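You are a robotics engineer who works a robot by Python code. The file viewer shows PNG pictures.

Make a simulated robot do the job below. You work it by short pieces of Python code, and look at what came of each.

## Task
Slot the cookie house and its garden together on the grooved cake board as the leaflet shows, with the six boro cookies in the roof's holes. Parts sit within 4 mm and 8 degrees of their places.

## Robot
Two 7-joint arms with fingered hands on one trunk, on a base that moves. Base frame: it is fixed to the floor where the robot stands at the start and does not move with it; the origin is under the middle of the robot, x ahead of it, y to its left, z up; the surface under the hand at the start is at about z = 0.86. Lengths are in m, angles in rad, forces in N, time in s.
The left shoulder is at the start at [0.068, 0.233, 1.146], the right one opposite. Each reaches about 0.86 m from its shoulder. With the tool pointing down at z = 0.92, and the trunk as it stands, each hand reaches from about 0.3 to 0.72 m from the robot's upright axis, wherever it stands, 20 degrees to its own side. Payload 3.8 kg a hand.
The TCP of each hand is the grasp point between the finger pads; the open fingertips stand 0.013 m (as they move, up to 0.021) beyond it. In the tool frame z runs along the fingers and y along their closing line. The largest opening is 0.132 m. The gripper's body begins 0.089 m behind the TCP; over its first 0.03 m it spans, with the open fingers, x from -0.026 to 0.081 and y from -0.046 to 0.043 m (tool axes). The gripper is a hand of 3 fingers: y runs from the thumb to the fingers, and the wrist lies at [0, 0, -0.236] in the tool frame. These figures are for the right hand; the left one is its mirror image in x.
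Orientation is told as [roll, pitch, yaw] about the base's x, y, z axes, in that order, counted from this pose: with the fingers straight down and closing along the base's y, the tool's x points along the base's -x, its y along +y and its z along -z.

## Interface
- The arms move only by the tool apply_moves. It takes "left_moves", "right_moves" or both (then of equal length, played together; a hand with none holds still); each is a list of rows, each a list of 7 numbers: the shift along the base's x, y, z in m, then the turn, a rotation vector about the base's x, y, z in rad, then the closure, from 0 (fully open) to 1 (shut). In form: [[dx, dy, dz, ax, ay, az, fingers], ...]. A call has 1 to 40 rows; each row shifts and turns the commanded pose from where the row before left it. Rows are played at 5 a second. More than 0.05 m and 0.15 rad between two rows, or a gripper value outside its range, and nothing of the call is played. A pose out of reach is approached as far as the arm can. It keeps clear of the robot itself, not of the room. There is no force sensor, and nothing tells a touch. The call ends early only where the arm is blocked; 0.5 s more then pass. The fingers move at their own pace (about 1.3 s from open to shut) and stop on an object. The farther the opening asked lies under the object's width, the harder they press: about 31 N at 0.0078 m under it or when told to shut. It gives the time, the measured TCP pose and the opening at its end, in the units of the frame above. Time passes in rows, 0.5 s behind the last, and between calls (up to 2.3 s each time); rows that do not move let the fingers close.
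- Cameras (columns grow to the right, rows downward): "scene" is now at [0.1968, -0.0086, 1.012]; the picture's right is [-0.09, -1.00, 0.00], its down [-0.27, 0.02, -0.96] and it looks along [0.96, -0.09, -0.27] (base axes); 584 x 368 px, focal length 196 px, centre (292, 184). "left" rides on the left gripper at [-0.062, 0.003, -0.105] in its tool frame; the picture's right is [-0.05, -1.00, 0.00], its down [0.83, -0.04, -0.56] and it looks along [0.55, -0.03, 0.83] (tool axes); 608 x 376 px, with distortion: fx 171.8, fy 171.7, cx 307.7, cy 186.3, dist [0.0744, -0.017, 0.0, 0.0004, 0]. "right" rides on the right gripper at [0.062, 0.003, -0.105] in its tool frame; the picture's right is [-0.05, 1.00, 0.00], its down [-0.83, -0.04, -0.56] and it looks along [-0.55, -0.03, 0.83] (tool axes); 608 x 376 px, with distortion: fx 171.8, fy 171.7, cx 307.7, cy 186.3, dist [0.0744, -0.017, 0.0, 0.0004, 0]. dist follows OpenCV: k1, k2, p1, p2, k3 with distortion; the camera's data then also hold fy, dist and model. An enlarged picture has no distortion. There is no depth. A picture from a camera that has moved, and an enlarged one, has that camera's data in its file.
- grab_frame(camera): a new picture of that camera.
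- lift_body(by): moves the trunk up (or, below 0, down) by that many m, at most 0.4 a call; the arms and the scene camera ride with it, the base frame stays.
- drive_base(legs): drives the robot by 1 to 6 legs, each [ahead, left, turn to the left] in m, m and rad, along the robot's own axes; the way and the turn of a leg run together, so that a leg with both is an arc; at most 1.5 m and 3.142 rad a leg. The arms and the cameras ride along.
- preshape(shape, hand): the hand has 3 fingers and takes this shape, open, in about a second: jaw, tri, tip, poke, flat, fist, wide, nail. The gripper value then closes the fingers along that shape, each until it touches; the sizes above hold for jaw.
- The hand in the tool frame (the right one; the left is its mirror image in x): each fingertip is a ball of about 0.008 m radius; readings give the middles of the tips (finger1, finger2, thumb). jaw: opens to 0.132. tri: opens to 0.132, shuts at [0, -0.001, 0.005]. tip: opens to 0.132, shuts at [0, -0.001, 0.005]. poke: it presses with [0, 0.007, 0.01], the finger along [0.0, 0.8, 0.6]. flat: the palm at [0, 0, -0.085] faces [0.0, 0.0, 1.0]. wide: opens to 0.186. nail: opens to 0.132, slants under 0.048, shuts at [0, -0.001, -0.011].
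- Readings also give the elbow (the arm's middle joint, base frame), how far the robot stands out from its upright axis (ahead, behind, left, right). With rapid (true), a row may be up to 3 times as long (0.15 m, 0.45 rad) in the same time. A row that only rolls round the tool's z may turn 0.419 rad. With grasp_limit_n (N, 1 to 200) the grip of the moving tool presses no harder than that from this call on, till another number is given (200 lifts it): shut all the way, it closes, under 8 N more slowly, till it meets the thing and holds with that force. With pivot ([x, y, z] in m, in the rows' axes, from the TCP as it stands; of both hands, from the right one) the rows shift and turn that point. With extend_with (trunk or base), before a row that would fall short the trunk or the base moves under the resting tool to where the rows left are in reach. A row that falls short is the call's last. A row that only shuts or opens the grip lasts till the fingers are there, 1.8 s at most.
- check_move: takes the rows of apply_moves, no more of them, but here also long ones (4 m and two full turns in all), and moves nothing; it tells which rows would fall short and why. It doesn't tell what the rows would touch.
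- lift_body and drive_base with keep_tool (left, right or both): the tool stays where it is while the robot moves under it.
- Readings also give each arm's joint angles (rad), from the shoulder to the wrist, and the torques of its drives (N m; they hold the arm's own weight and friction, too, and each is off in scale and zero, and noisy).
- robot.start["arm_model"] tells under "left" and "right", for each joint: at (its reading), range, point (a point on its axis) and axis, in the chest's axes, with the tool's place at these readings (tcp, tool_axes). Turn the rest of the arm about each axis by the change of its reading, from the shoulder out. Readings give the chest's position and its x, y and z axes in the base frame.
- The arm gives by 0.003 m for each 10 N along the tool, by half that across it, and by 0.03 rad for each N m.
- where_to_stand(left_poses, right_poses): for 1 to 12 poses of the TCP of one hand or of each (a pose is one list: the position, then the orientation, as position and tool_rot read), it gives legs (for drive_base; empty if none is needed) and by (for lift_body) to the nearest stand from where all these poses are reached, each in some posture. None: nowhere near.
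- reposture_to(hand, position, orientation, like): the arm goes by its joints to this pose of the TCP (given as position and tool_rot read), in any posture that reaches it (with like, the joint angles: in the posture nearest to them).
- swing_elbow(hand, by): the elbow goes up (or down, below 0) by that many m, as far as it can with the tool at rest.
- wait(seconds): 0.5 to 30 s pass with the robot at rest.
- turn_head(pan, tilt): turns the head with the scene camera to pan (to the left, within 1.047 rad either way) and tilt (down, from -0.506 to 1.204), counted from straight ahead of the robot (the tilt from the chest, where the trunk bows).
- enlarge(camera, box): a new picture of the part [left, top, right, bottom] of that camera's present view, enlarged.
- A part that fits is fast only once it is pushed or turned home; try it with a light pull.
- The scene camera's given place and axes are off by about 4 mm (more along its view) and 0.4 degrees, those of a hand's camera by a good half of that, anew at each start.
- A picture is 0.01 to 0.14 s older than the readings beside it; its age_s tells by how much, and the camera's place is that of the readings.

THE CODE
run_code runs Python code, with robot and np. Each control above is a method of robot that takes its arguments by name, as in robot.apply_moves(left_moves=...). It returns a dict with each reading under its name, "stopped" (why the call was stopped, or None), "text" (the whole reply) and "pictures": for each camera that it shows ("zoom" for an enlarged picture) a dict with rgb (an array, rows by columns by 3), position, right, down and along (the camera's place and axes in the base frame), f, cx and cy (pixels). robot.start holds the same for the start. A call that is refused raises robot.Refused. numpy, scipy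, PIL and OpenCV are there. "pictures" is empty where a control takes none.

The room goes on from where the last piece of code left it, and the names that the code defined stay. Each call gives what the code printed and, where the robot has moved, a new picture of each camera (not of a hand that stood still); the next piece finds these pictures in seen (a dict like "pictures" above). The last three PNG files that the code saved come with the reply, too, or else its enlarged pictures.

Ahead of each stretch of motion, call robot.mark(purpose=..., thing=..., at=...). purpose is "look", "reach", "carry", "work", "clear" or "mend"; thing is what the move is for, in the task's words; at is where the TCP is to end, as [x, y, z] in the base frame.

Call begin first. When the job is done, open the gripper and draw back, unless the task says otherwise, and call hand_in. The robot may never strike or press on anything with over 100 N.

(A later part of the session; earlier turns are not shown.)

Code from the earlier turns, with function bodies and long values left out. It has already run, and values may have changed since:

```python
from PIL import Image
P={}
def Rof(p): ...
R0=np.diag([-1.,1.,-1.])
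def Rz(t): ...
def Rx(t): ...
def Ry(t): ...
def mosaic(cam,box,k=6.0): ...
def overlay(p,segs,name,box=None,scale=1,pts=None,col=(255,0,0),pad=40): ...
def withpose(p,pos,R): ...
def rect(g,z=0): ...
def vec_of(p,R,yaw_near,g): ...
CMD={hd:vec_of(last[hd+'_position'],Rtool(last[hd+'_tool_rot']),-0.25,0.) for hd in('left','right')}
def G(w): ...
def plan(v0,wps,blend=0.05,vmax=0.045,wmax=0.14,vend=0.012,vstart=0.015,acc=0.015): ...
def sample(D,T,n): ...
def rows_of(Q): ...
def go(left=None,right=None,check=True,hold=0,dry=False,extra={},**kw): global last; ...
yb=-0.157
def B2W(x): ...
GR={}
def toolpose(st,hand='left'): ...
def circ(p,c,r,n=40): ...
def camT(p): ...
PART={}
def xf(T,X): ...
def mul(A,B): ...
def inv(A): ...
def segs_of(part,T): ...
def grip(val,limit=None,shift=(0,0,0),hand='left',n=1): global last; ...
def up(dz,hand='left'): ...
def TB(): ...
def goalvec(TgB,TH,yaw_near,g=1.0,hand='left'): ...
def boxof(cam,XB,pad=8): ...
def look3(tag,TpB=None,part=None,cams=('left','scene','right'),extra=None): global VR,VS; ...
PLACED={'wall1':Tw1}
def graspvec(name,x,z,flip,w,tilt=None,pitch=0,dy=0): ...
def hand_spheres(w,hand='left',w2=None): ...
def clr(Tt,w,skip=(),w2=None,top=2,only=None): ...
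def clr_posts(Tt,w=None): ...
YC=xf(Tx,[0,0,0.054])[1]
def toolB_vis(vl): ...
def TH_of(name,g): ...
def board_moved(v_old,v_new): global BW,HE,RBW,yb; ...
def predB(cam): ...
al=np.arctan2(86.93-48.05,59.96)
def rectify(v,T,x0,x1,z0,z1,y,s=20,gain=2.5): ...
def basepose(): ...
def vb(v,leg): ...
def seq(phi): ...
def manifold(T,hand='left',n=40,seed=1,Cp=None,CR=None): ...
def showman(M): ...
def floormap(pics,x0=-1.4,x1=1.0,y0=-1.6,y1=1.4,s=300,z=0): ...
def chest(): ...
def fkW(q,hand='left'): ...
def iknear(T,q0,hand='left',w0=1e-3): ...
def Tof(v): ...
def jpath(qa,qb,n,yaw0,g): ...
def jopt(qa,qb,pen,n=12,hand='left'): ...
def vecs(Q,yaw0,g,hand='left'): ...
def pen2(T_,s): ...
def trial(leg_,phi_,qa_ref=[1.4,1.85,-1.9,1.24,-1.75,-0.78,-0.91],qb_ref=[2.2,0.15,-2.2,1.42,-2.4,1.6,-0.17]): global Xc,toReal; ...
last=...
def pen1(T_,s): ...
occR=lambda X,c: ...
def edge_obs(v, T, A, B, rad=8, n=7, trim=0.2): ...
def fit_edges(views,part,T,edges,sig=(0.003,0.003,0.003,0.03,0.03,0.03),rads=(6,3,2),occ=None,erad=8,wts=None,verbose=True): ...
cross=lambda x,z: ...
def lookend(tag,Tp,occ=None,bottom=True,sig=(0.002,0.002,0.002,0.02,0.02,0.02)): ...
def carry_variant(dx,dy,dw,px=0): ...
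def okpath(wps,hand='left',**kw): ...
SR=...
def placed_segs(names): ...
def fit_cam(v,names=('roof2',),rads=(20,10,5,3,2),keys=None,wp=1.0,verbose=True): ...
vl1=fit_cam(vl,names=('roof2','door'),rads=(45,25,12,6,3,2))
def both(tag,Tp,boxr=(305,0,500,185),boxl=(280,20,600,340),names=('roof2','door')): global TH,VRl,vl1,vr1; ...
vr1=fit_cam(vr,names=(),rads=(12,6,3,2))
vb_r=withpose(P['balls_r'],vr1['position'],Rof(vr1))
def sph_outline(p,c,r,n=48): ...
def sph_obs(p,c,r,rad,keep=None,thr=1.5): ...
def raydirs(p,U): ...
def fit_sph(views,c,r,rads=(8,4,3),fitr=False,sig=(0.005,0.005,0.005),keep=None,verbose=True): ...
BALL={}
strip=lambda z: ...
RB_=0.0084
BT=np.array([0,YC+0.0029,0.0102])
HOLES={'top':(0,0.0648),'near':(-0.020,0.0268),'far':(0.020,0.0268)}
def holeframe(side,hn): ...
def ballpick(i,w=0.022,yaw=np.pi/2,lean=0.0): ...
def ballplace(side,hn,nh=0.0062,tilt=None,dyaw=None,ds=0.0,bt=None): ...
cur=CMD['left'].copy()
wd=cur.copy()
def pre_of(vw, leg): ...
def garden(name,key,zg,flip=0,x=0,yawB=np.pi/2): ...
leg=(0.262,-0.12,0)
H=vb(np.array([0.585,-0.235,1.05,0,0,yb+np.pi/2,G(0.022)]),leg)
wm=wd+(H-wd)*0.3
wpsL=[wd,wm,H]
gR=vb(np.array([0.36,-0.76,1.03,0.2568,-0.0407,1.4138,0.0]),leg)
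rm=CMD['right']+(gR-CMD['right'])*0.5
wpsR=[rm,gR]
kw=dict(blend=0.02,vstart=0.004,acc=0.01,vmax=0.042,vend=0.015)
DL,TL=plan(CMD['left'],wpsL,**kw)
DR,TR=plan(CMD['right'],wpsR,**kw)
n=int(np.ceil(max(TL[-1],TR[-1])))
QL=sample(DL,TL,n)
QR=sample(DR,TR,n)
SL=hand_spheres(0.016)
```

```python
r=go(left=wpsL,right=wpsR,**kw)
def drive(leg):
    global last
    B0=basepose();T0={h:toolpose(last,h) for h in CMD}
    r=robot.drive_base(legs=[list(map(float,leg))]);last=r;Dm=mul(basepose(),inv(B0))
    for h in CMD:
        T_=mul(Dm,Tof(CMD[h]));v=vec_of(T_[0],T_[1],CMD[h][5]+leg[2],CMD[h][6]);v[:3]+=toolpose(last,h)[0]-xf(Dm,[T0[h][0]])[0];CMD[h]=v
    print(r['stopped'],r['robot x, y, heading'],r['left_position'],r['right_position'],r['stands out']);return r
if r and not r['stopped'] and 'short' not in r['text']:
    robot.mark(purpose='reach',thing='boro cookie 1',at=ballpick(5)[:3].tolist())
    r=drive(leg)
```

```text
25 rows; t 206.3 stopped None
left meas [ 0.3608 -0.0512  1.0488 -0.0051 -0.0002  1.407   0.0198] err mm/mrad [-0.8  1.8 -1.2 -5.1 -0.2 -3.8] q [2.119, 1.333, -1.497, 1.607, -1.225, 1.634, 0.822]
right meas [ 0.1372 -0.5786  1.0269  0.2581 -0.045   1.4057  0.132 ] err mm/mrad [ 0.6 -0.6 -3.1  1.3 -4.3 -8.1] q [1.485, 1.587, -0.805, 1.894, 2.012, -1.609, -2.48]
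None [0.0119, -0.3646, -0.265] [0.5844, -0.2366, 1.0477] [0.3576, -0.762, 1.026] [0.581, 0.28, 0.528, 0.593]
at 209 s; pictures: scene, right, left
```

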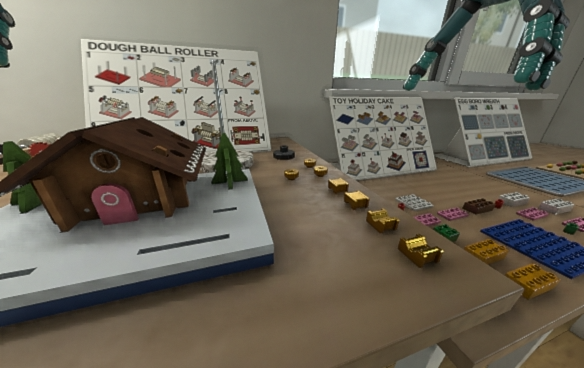

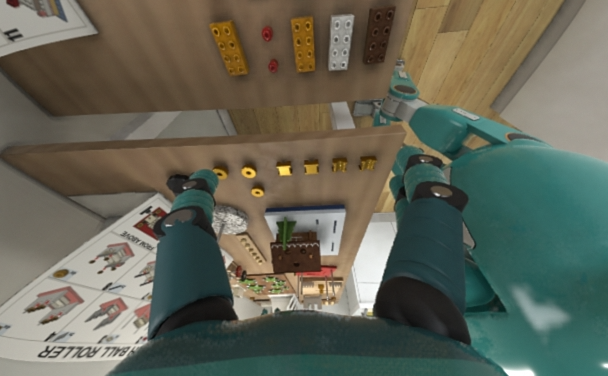

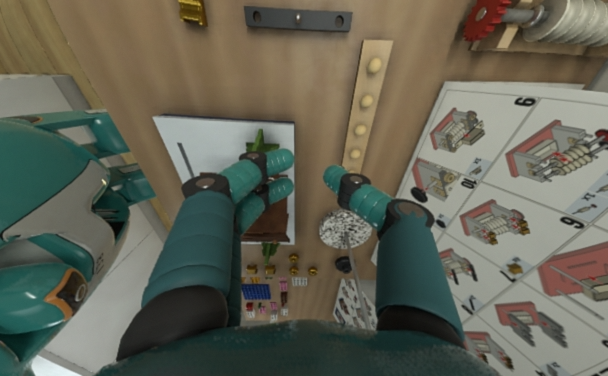

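```python
r=robot.turn_head(pan=0.42,tilt=0.40);last=r
gp=ballpick(5);pre=gp.copy();pre[2]+=0.010
w1=gp.copy();w1[2]=0.985
r=go(left=[w1,pre],blend=0.04,vend=0.006,vstart=0.01)
def ball_in_tool(tag,cp,box=(280,140,345,200),sig=(0.004,0.004,0.0015),rads=(25,10,5,3),fn='a.png'):
    P[tag]=mosaic('left',list(box));v=camT(P[tag])
    c,_=fit_sph([v],cp,RB_,rads=rads,sig=sig)
    overlay(v,[circ(v,c,RB_)],fn,box='auto',pad=150,scale=None,pts=fit_sph.OB[0]);return c
cp=xf(inv(toolpose(last)),[B2W(BALL[5])])[0];print(cp*1000)
cb=ball_in_tool('bl5',cp,box=(270,125,350,195))
```

```text
8 rows; t 212.0 stopped None
left meas [ 0.6788 -0.1787  0.8931 -0.0089  0.0015  1.408   0.0198] err mm/mrad [-0.4  3.9 -1.5 -8.9  1.4 -2.8] q [1.801, 1.201, -1.543, 1.234, -1.344, 1.384, 0.499]
[ 3.6296  1.5678 18.7271]
sphere [ 3.31  1.13 20.43] r 8.4 n [48] med 0.27
at 212 s; pictures: scene, left, a.png
```

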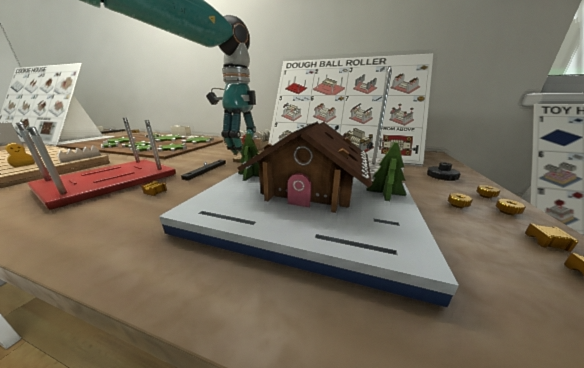

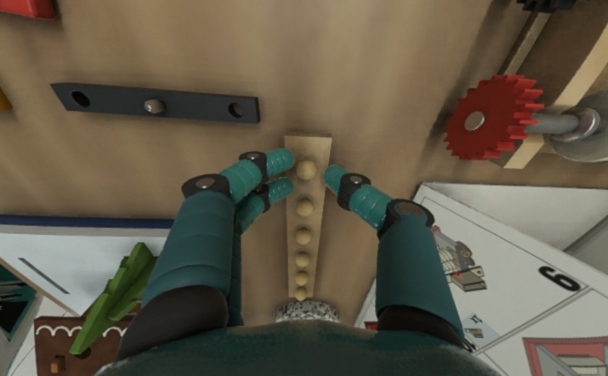

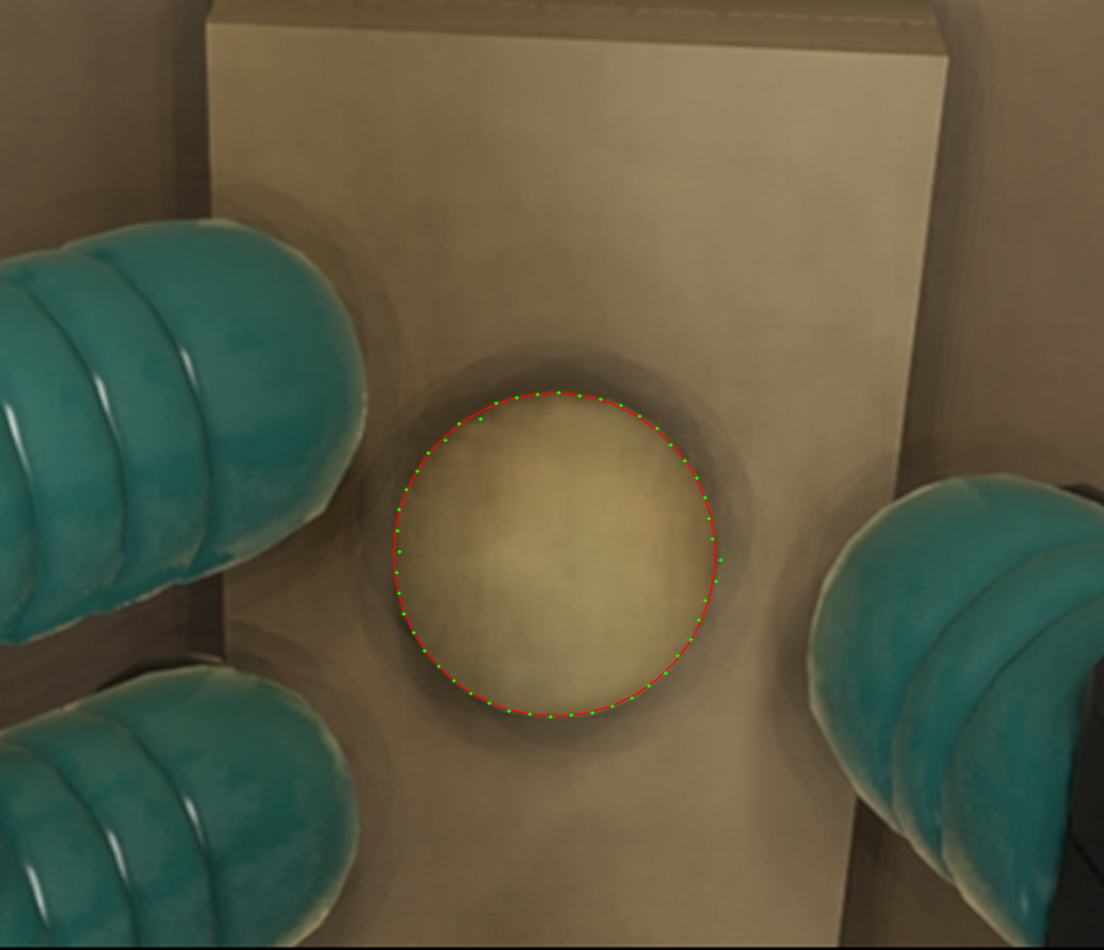

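```python
P['bl5b']=mosaic('left',[275,150,340,285]);v=camT(P['bl5b']);Ti=inv(toolpose(last));C=[]
for i in(5,4,3,2):
    cp=xf(Ti,[B2W(BALL[i])])[0];c,r_=fit_sph([v],cp,RB_,rads=(10,5,3),fitr=True,sig=(0.004,0.004,0.00003));C.append(c)
print(np.linalg.norm(np.diff(C,axis=0),axis=1)*1000)
vs=look3('s5',cams=('scene',))['scene']
p=mosaic('scene',[205,120,270,175]);vs2=withpose(p,vs['position'],Rof(vs))
TtB=mul(inv(TB()),toolpose(last));tips=xf(TtB,np.array(last['left_fingertips']))
print(tips*1000)
overlay(vs2,[circ(vs2,t,0.008) for t in tips]+[circ(vs2,BALL[i],RB_) for i in(5,4)]+[strip(-0.016)],'a.png',scale=None)
```

```text
sphere [ 2.4   1.18 18.73] r 8.29 n [48] med 0.29
sphere [42.4   0.96 19.09] r 8.21 n [41] med 0.26
sphere [82.47  0.71 19.45] r 8.21 n [44] med 0.25
sphere [123.07   0.43  19.81] r 8.0 n [46] med 0.46
[39.9956 40.0719 40.6076]
board fit: med 0.038 inl 599 / 602
scene cam shift mm [-0.16 -1.07 -0.21]
[[187.0656 231.0645   3.5844]
 [187.1973 206.2651   3.8074]
 [225.031  218.4586   3.4987]]
at 212 s; pictures: a.png
```

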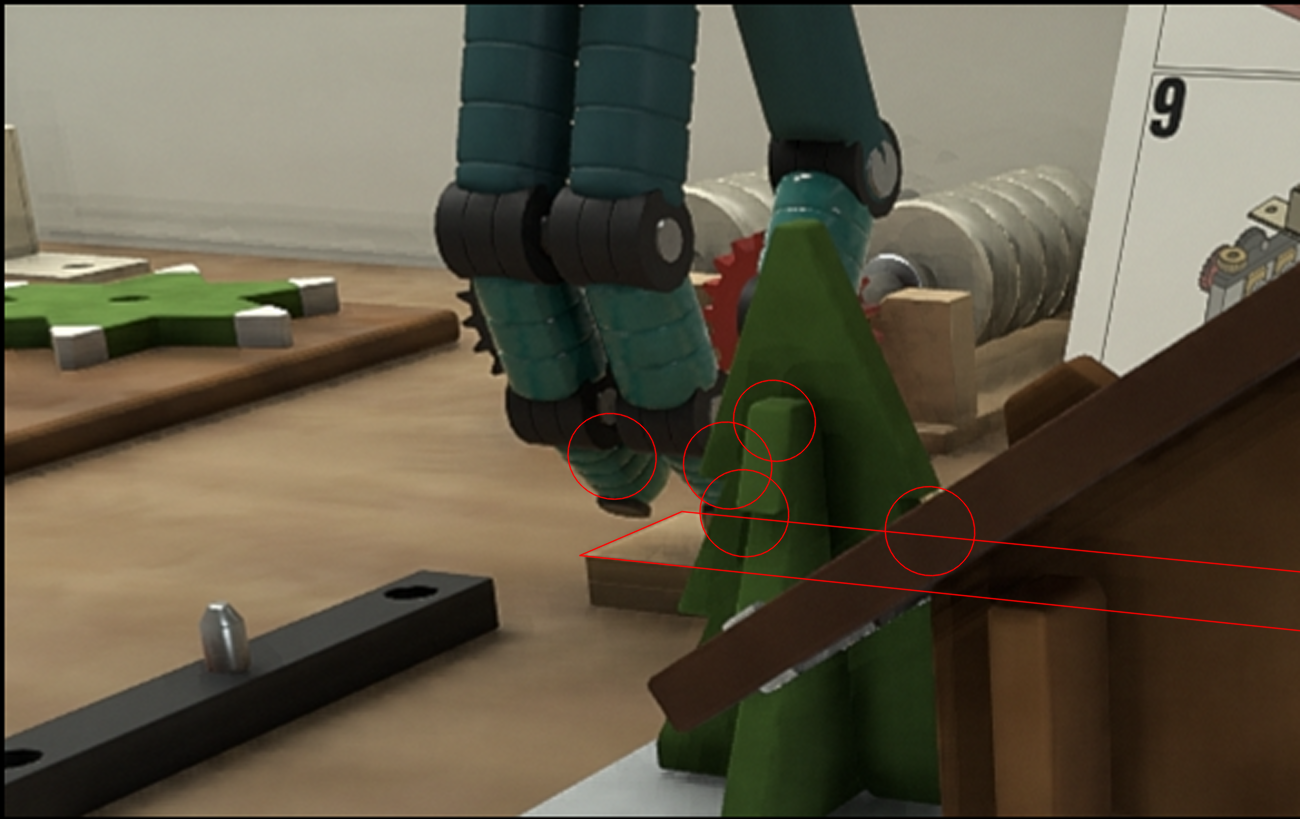

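```python
RB_=0.0083
vtop=withpose(P['r10right'],vr1['position'],Rof(vr1))
ims=[rectify(vtop,PLACED['roof2'],x0-12,x0+12,z0-12,z0+12,-3,s=28,gain=2) for x0,z0 in((0,65),(-20,27))]
Image.fromarray(np.hstack(ims)).save('a.png')
p=P['l3_leaf'];Image.fromarray(p['rgb'][120:320,130:400]).resize((1350,1000),Image.LANCZOS).save('b.png')
Image.fromarray(p['rgb'][90:320,470:810]).rotate(180).resize((1360,920),Image.LANCZOS).save('c.png')
```

```text
at 212 s; pictures: a.png, b.png, c.png
```

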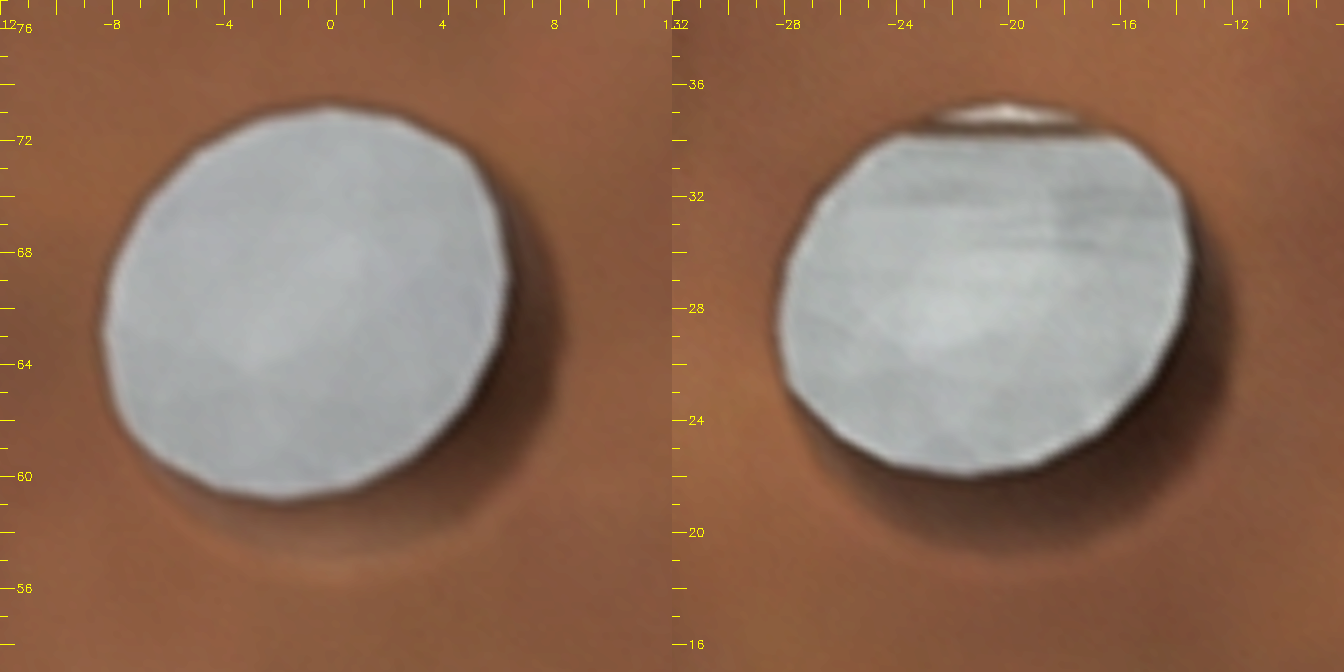

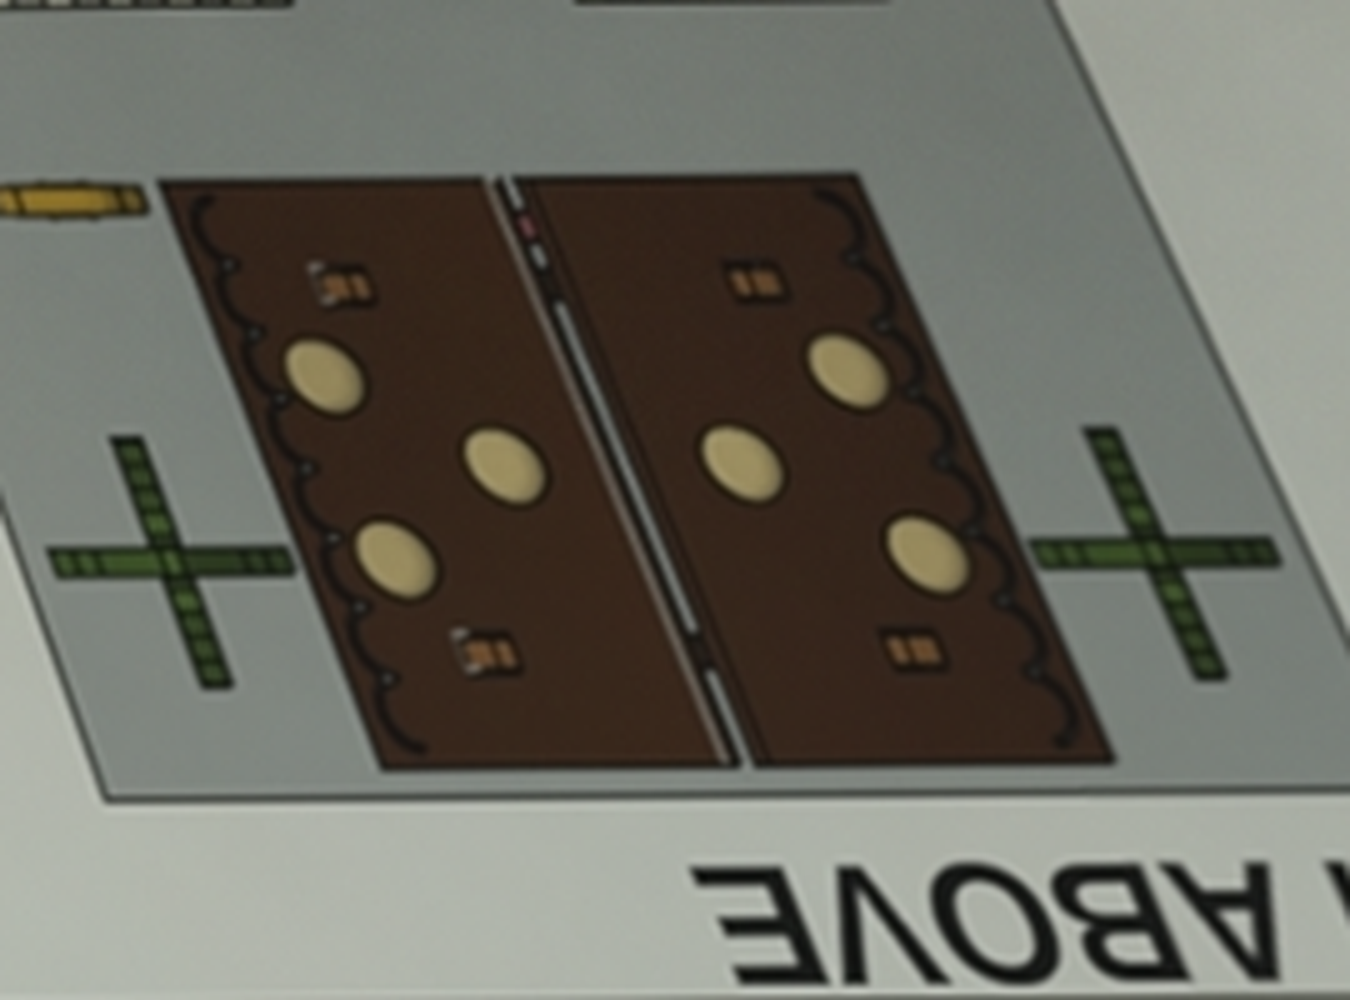

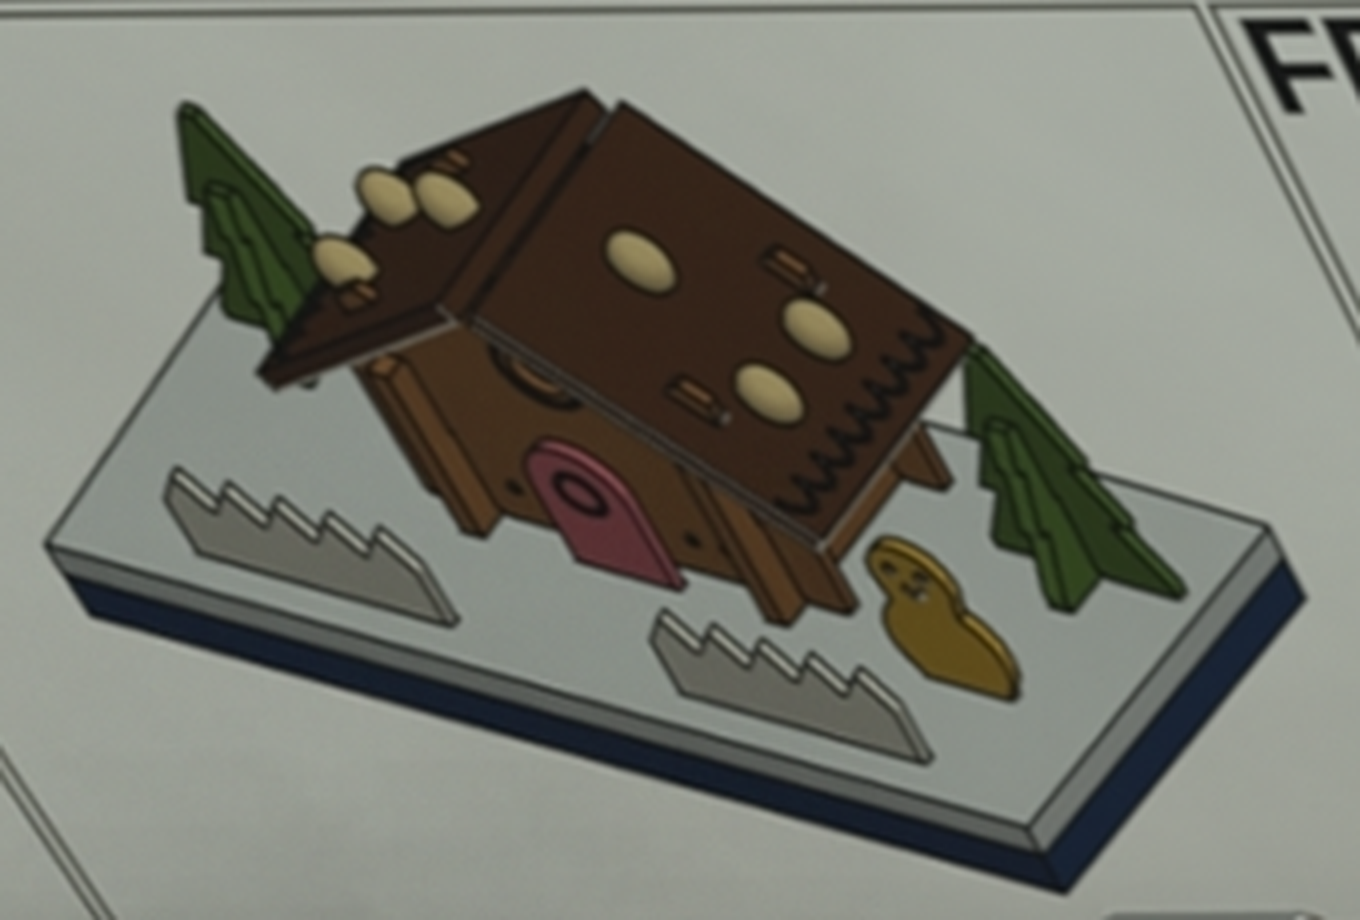

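```python
BT=np.array([0,YC+0.0029,0.0106])
def to_ball(cb,g=None,gain=1.0):
    v=CMD['left'].copy();v[:3]+=gain*toolpose(last)[1]@(cb-BT)
    if g is not None: v[6]=g
    return v
v=to_ball(np.array([0.0024,0.00118,0.01873]),G(0.016))
go(left=[v],vstart=0.003,vend=0.002,vmax=0.005,acc=0.002)
def see_ball(tag,i,fn='a.png'):
    cp=xf(inv(toolpose(last)),[B2W(BALL[i])])[0];print('pred',(cp*1000).round(2))
    return ball_in_tool(tag,cp,box=(270,135,345,200),sig=(0.004,0.004,0.00015),rads=(14,6,3),fn=fn)
cb=see_ball('bl5c',5)
```

```text
3 rows; t 213.1 stopped None
left meas [ 0.6794 -0.1814  0.8858 -0.0086  0.0034  1.408   0.016 ] err mm/mrad [-0.9  3.9 -0.7 -8.6  3.4 -2.8] q [1.791, 1.189, -1.545, 1.223, -1.347, 1.374, 0.499]
pred [ 1.13  2.57 11.41]
sphere [ 0.35  2.61 11.4 ] r 8.3 n [46] med 0.33
at 213 s; pictures: scene, left, a.png
```

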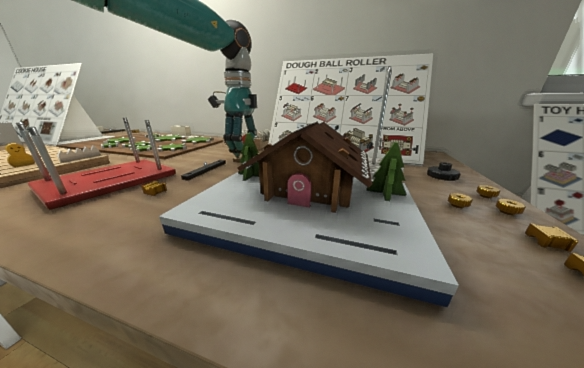

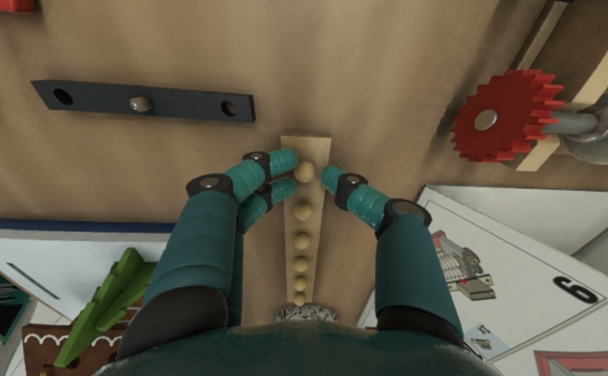

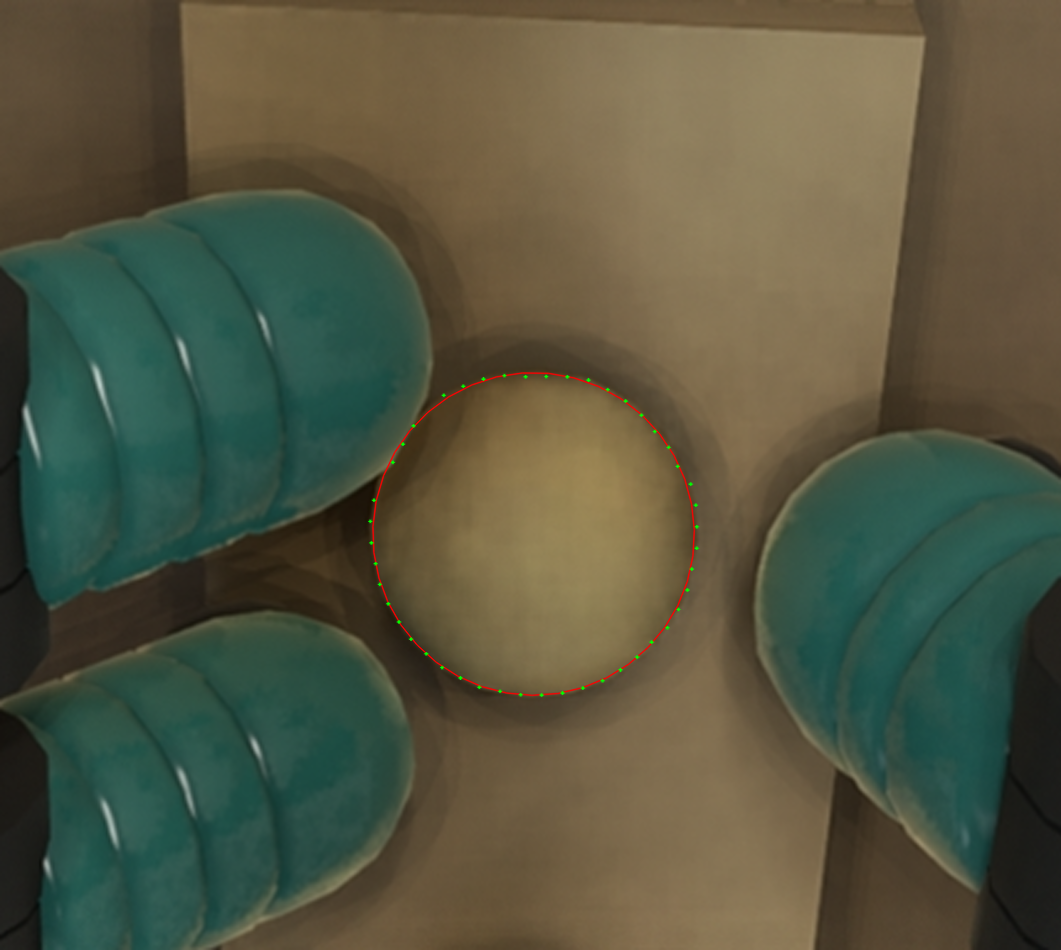

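```python
grip(1.0,3,shift=(0,0,-0.0008))
cb=see_ball('bl5d',5,'b.png')
robot.mark(purpose='carry',thing='boro cookie 1',at=ballplace(1,'far')[:3].tolist())
go(left=[up(0.012)],vstart=0.004,vend=0.008,acc=0.005)
cb=ball_in_tool('bl5e',cb,box=(270,135,345,200),sig=(0.004,0.004,0.003),rads=(10,5,3));print(last['left_fingertips'])
```

```text
t 214.0 stopped None
left meas [ 0.6794 -0.1812  0.8856 -0.0089  0.0015  1.408   0.0043] err mm/mrad [-0.9  4.1 -0.1 -8.9  1.4 -2.8] q [1.824, 1.192, -1.593, 1.227, -1.321, 1.354, 0.497]
[[-0.0126, 0.0106, 0.0063], [0.0127, 0.0117, 0.0054], [0.0003, -0.0115, 0.0053]]
pred [ 1.33  2.57 11.21]
sphere [ 0.49  2.56 11.19] r 8.3 n [23] med 0.23
2 rows; t 214.8 stopped None
left meas [ 0.68   -0.1816  0.8973 -0.0089  0.0015  1.408   0.0043] err mm/mrad [-0.3  3.7 -0.4 -8.9  1.4 -2.8] q [1.84, 1.197, -1.587, 1.229, -1.318, 1.377, 0.497]
sphere [ 1.84  2.99 15.02] r 8.3 n [19] med 0.68
[[-0.0121, 0.0106, 0.0054], [0.0127, 0.0117, 0.0054], [0.0003, -0.0115, 0.0053]]
at 215 s; pictures: scene, left, b.png, a.png
```

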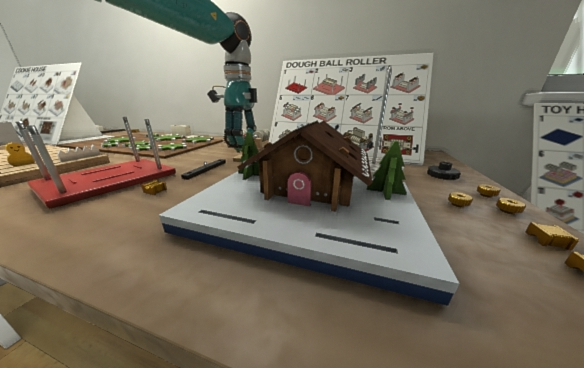

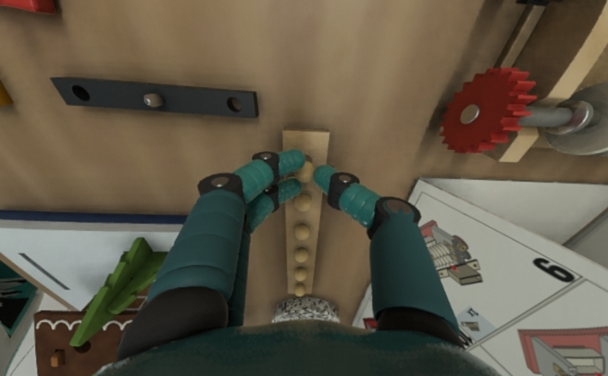

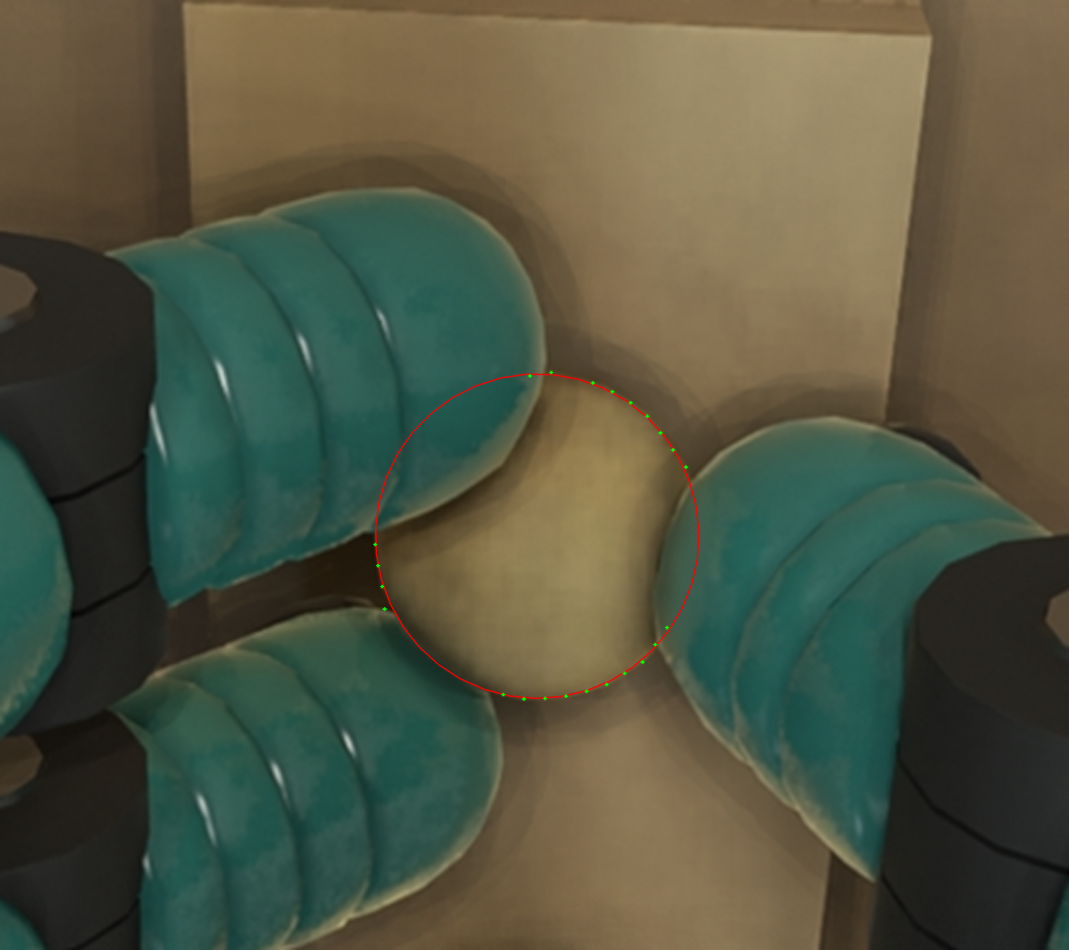

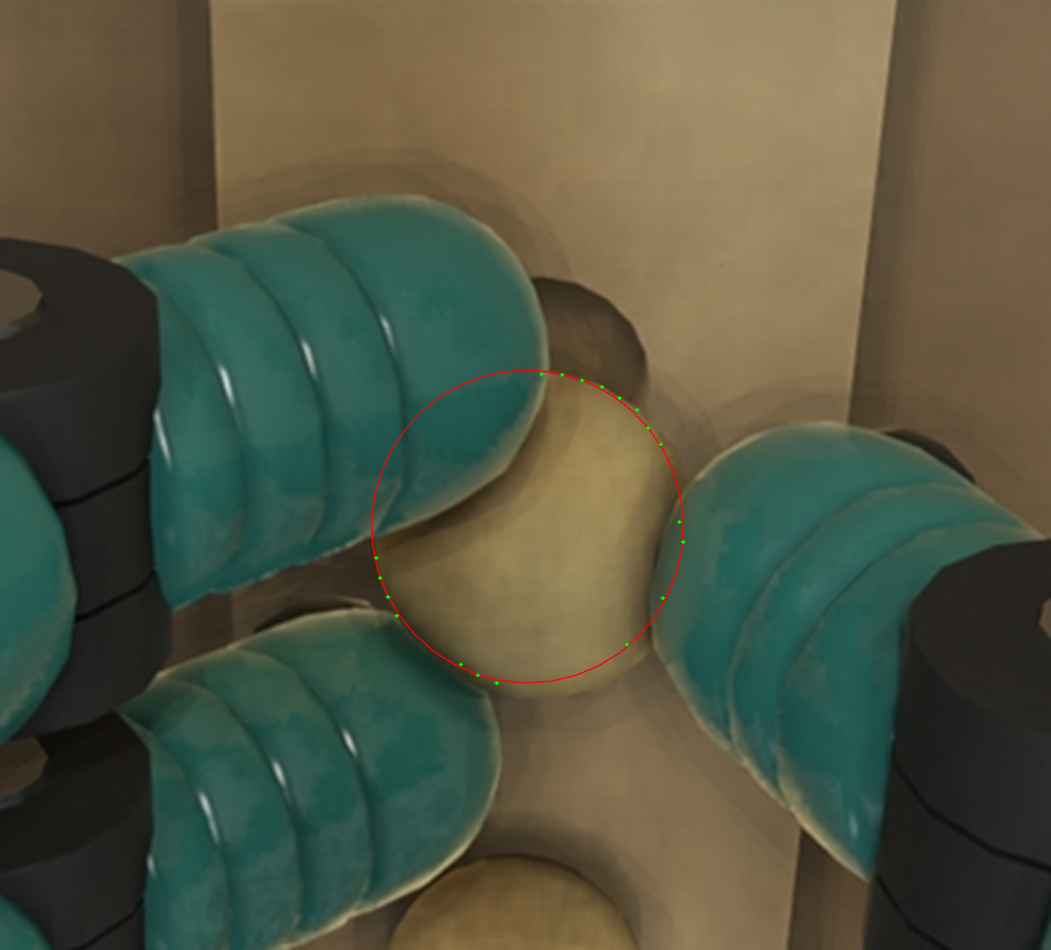

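```python
cb0=np.array([0.00049,0.00256,0.01119])
ims=[]
for t in('bl5d','bl5e'):
    v=camT(P[t]);c,_=fit_sph([v],cb0,RB_,rads=(3,3),sig=(0.001,0.001,0.001))
    overlay(v,[circ(v,cb0,RB_+0.0005)],'_t.png',box='auto',pad=25,scale=3.6);ims.append(np.clip(np.array(Image.open('_t.png')).astype(float)*1.5,0,255).astype(np.uint8))
import os;os.remove('_t.png');Image.fromarray(np.hstack(ims)).save('a.png')
```

```text
sphere [ 0.41  2.57 11.06] r 8.3 n [23] med 0.18
sphere [ 0.42  2.64 11.68] r 8.3 n [23] med 0.49
at 215 s; pictures: a.png
```

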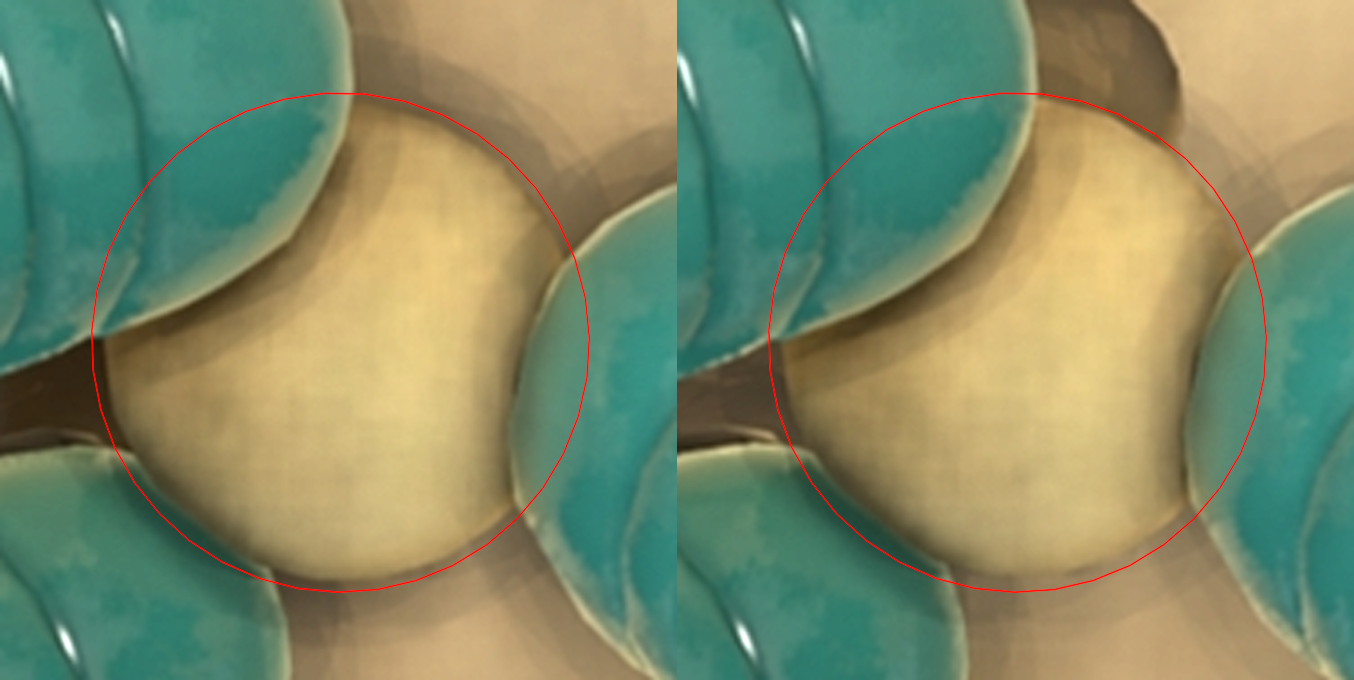

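```python
r=robot.wait(seconds=1.5);last=r;print(r['left_width'],r['left_fingertips'])
P['bl5f']=mosaic('left',[270,135,345,200]);ims=[]
for t in('bl5e','bl5f'):
    v=camT(P[t]);c,_=fit_sph([v],cb0,RB_,rads=(3,3),sig=(0.001,0.001,0.001))
    overlay(v,[circ(v,cb0,RB_+0.0005)],'_t.png',box='auto',pad=25,scale=3.6);ims.append(np.clip(np.array(Image.open('_t.png')).astype(float)*1.5,0,255).astype(np.uint8))
os.remove('_t.png');Image.fromarray(np.hstack(ims)).save('a.png')
```

```text
0.0043 [[-0.0121, 0.0106, 0.0054], [0.0127, 0.0117, 0.0054], [0.0003, -0.0115, 0.0053]]
sphere [ 0.42  2.64 11.68] r 8.3 n [23] med 0.49
sphere [ 0.18  2.58 11.09] r 8.3 n [22] med 0.31
at 216 s; pictures: scene, a.png
```

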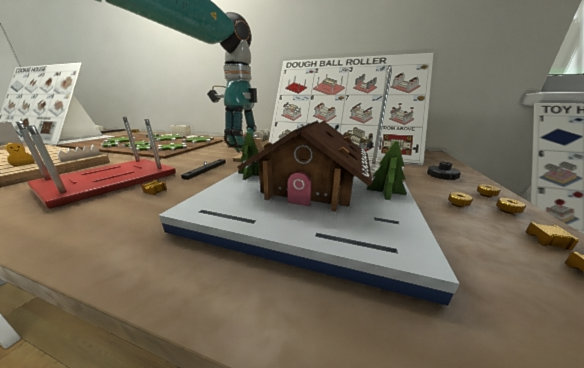

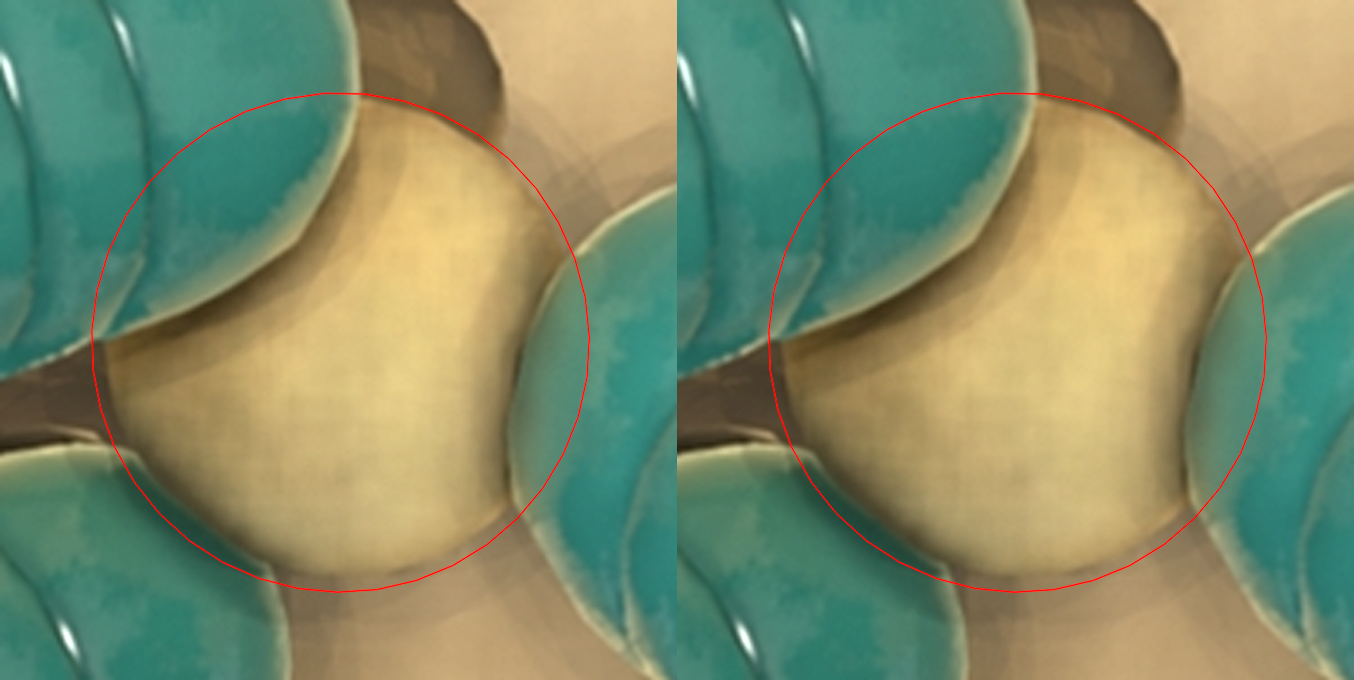

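```python
CB=np.array([0.0004,0.0026,0.0116])
def path_hand_clear(wps,w,kw,step=6):
    D,T_=plan(CMD['left'],wps,**kw);o=[clr(Tof(d),w,top=1) for d in D[::step]];return min([x[0] for x in o if x] or [None])
def carry_ball(side,hn,nh=0.012,comp=(0.0008,-0.003,0.001)):
    g=ballplace(side,hn,nh,bt=CB);g[:3]+=comp;c,n,d=holeframe(side,hn)
    w3=g.copy();w3[:3]+=RBW@n*0.03;w3[2]=max(w3[2],1.0 if side>0 else 1.015)
    w1=CMD['left'].copy();w1[2]=0.985 if side>0 else 1.0
    w2=w1+(w3-w1)*0.5;w2[2]=max(w3[2],1.005)+0.008
    wps=[w1,w2,w3,g];kw=dict(blend=0.035,vend=0.005,vstart=0.01,vmax=0.04,acc=0.012)
    cl=path_hand_clear(wps,0.005,kw);print('clear',cl)
    if cl[0]>4: return go(left=wps,**kw)
def ball_vs_hole(tag,side,hn,held=True):
    global vl1,vs1,CB
    roofn='roof1' if side>0 else 'roof2';c,n,d=holeframe(side,hn)
    Xr=np.vstack(segs_of(PART['roof'],PLACED[roofn]))
    bx=boxof('left',np.vstack([Xr,rect(GR['board'])[:4]]),10);bx=[max(bx[0],130),max(bx[1],10),min(bx[2],490),min(bx[3],320)]
    P[tag+'left']=mosaic('left',bx);q=predB('left');vl=withpose(P[tag+'left'],q['position'],Rof(q))
    vl1=fit_cam(vl,names=(roofn,),rads=(22,10,5,3,2));print('left cam shift',((vl1['position']-vl['position'])*1000).round(2))
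    cT,_=fit_sph([camT(P[tag+'left'])],CB,RB_,rads=(5,3,3),sig=(0.001,0.001,0.0002))
    cl=xf(toolB_vis(vl1),[cT])[0];ck=xf(mul(inv(TB()),toolpose(last)),[cT])[0]
    vs1=look3(tag,cams=('scene',),extra=np.array([cl+[0,0,0.03]]))['scene']
    rel=lambda p:np.array([(p-c)[0],(p-c)@d,(p-c)@n])*1000
    print('ball vs hole (x, down-slope, out): left cam',rel(cl).round(2),'arm',rel(ck).round(2))
    ring=lambda h:np.array([c+n*h+0.0081*(np.cos(t)*np.array([1,0,0])+np.sin(t)*d) for t in np.linspace(0,2*np.pi,30)])
    overlay(vl1,[circ(vl1,cl,RB_),ring(0)]+segs_of(PART['roof'],PLACED[roofn])[:3],'a.png',box='auto',pad=30,scale=None,pts=fit_cam.pts)
    overlay(vs1,[circ(vs1,cl,RB_),ring(0)],'b.png',box='auto',pad=90,scale=4)
    return cl,ck
r=carry_ball(1,'far')
if r: cl,ck=ball_vs_hole('h1',1,'far')
```

```text
clear (10.9, 'roof1', 45)
12 rows; t 219.1 stopped None
left meas [ 0.503  -0.298   0.9618 -0.5757  0.0912  1.8871  0.0056] err mm/mrad [-1.6  4.8 -0.1 -7.8 -0.5 -3.7] q [1.836, 1.59, -1.489, 2.007, -0.962, 0.949, 1.208]
cam fit: board 101 0.11 parts 208 0.23 inl 300
left cam shift [ 0.8  -0.33 -0.24]
sphere [ 0.01  2.61 10.36] r 8.3 n [26] med 0.21
board fit: med 0.045 inl 601 / 604
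scene cam shift mm [-0.2  -1.06 -0.22]
ball vs hole (x, down-slope, out): left cam [-0.53  1.06 14.48] arm [-1.28  1.14 14.91]
at 219 s; pictures: scene, left, a.png, b.png
```

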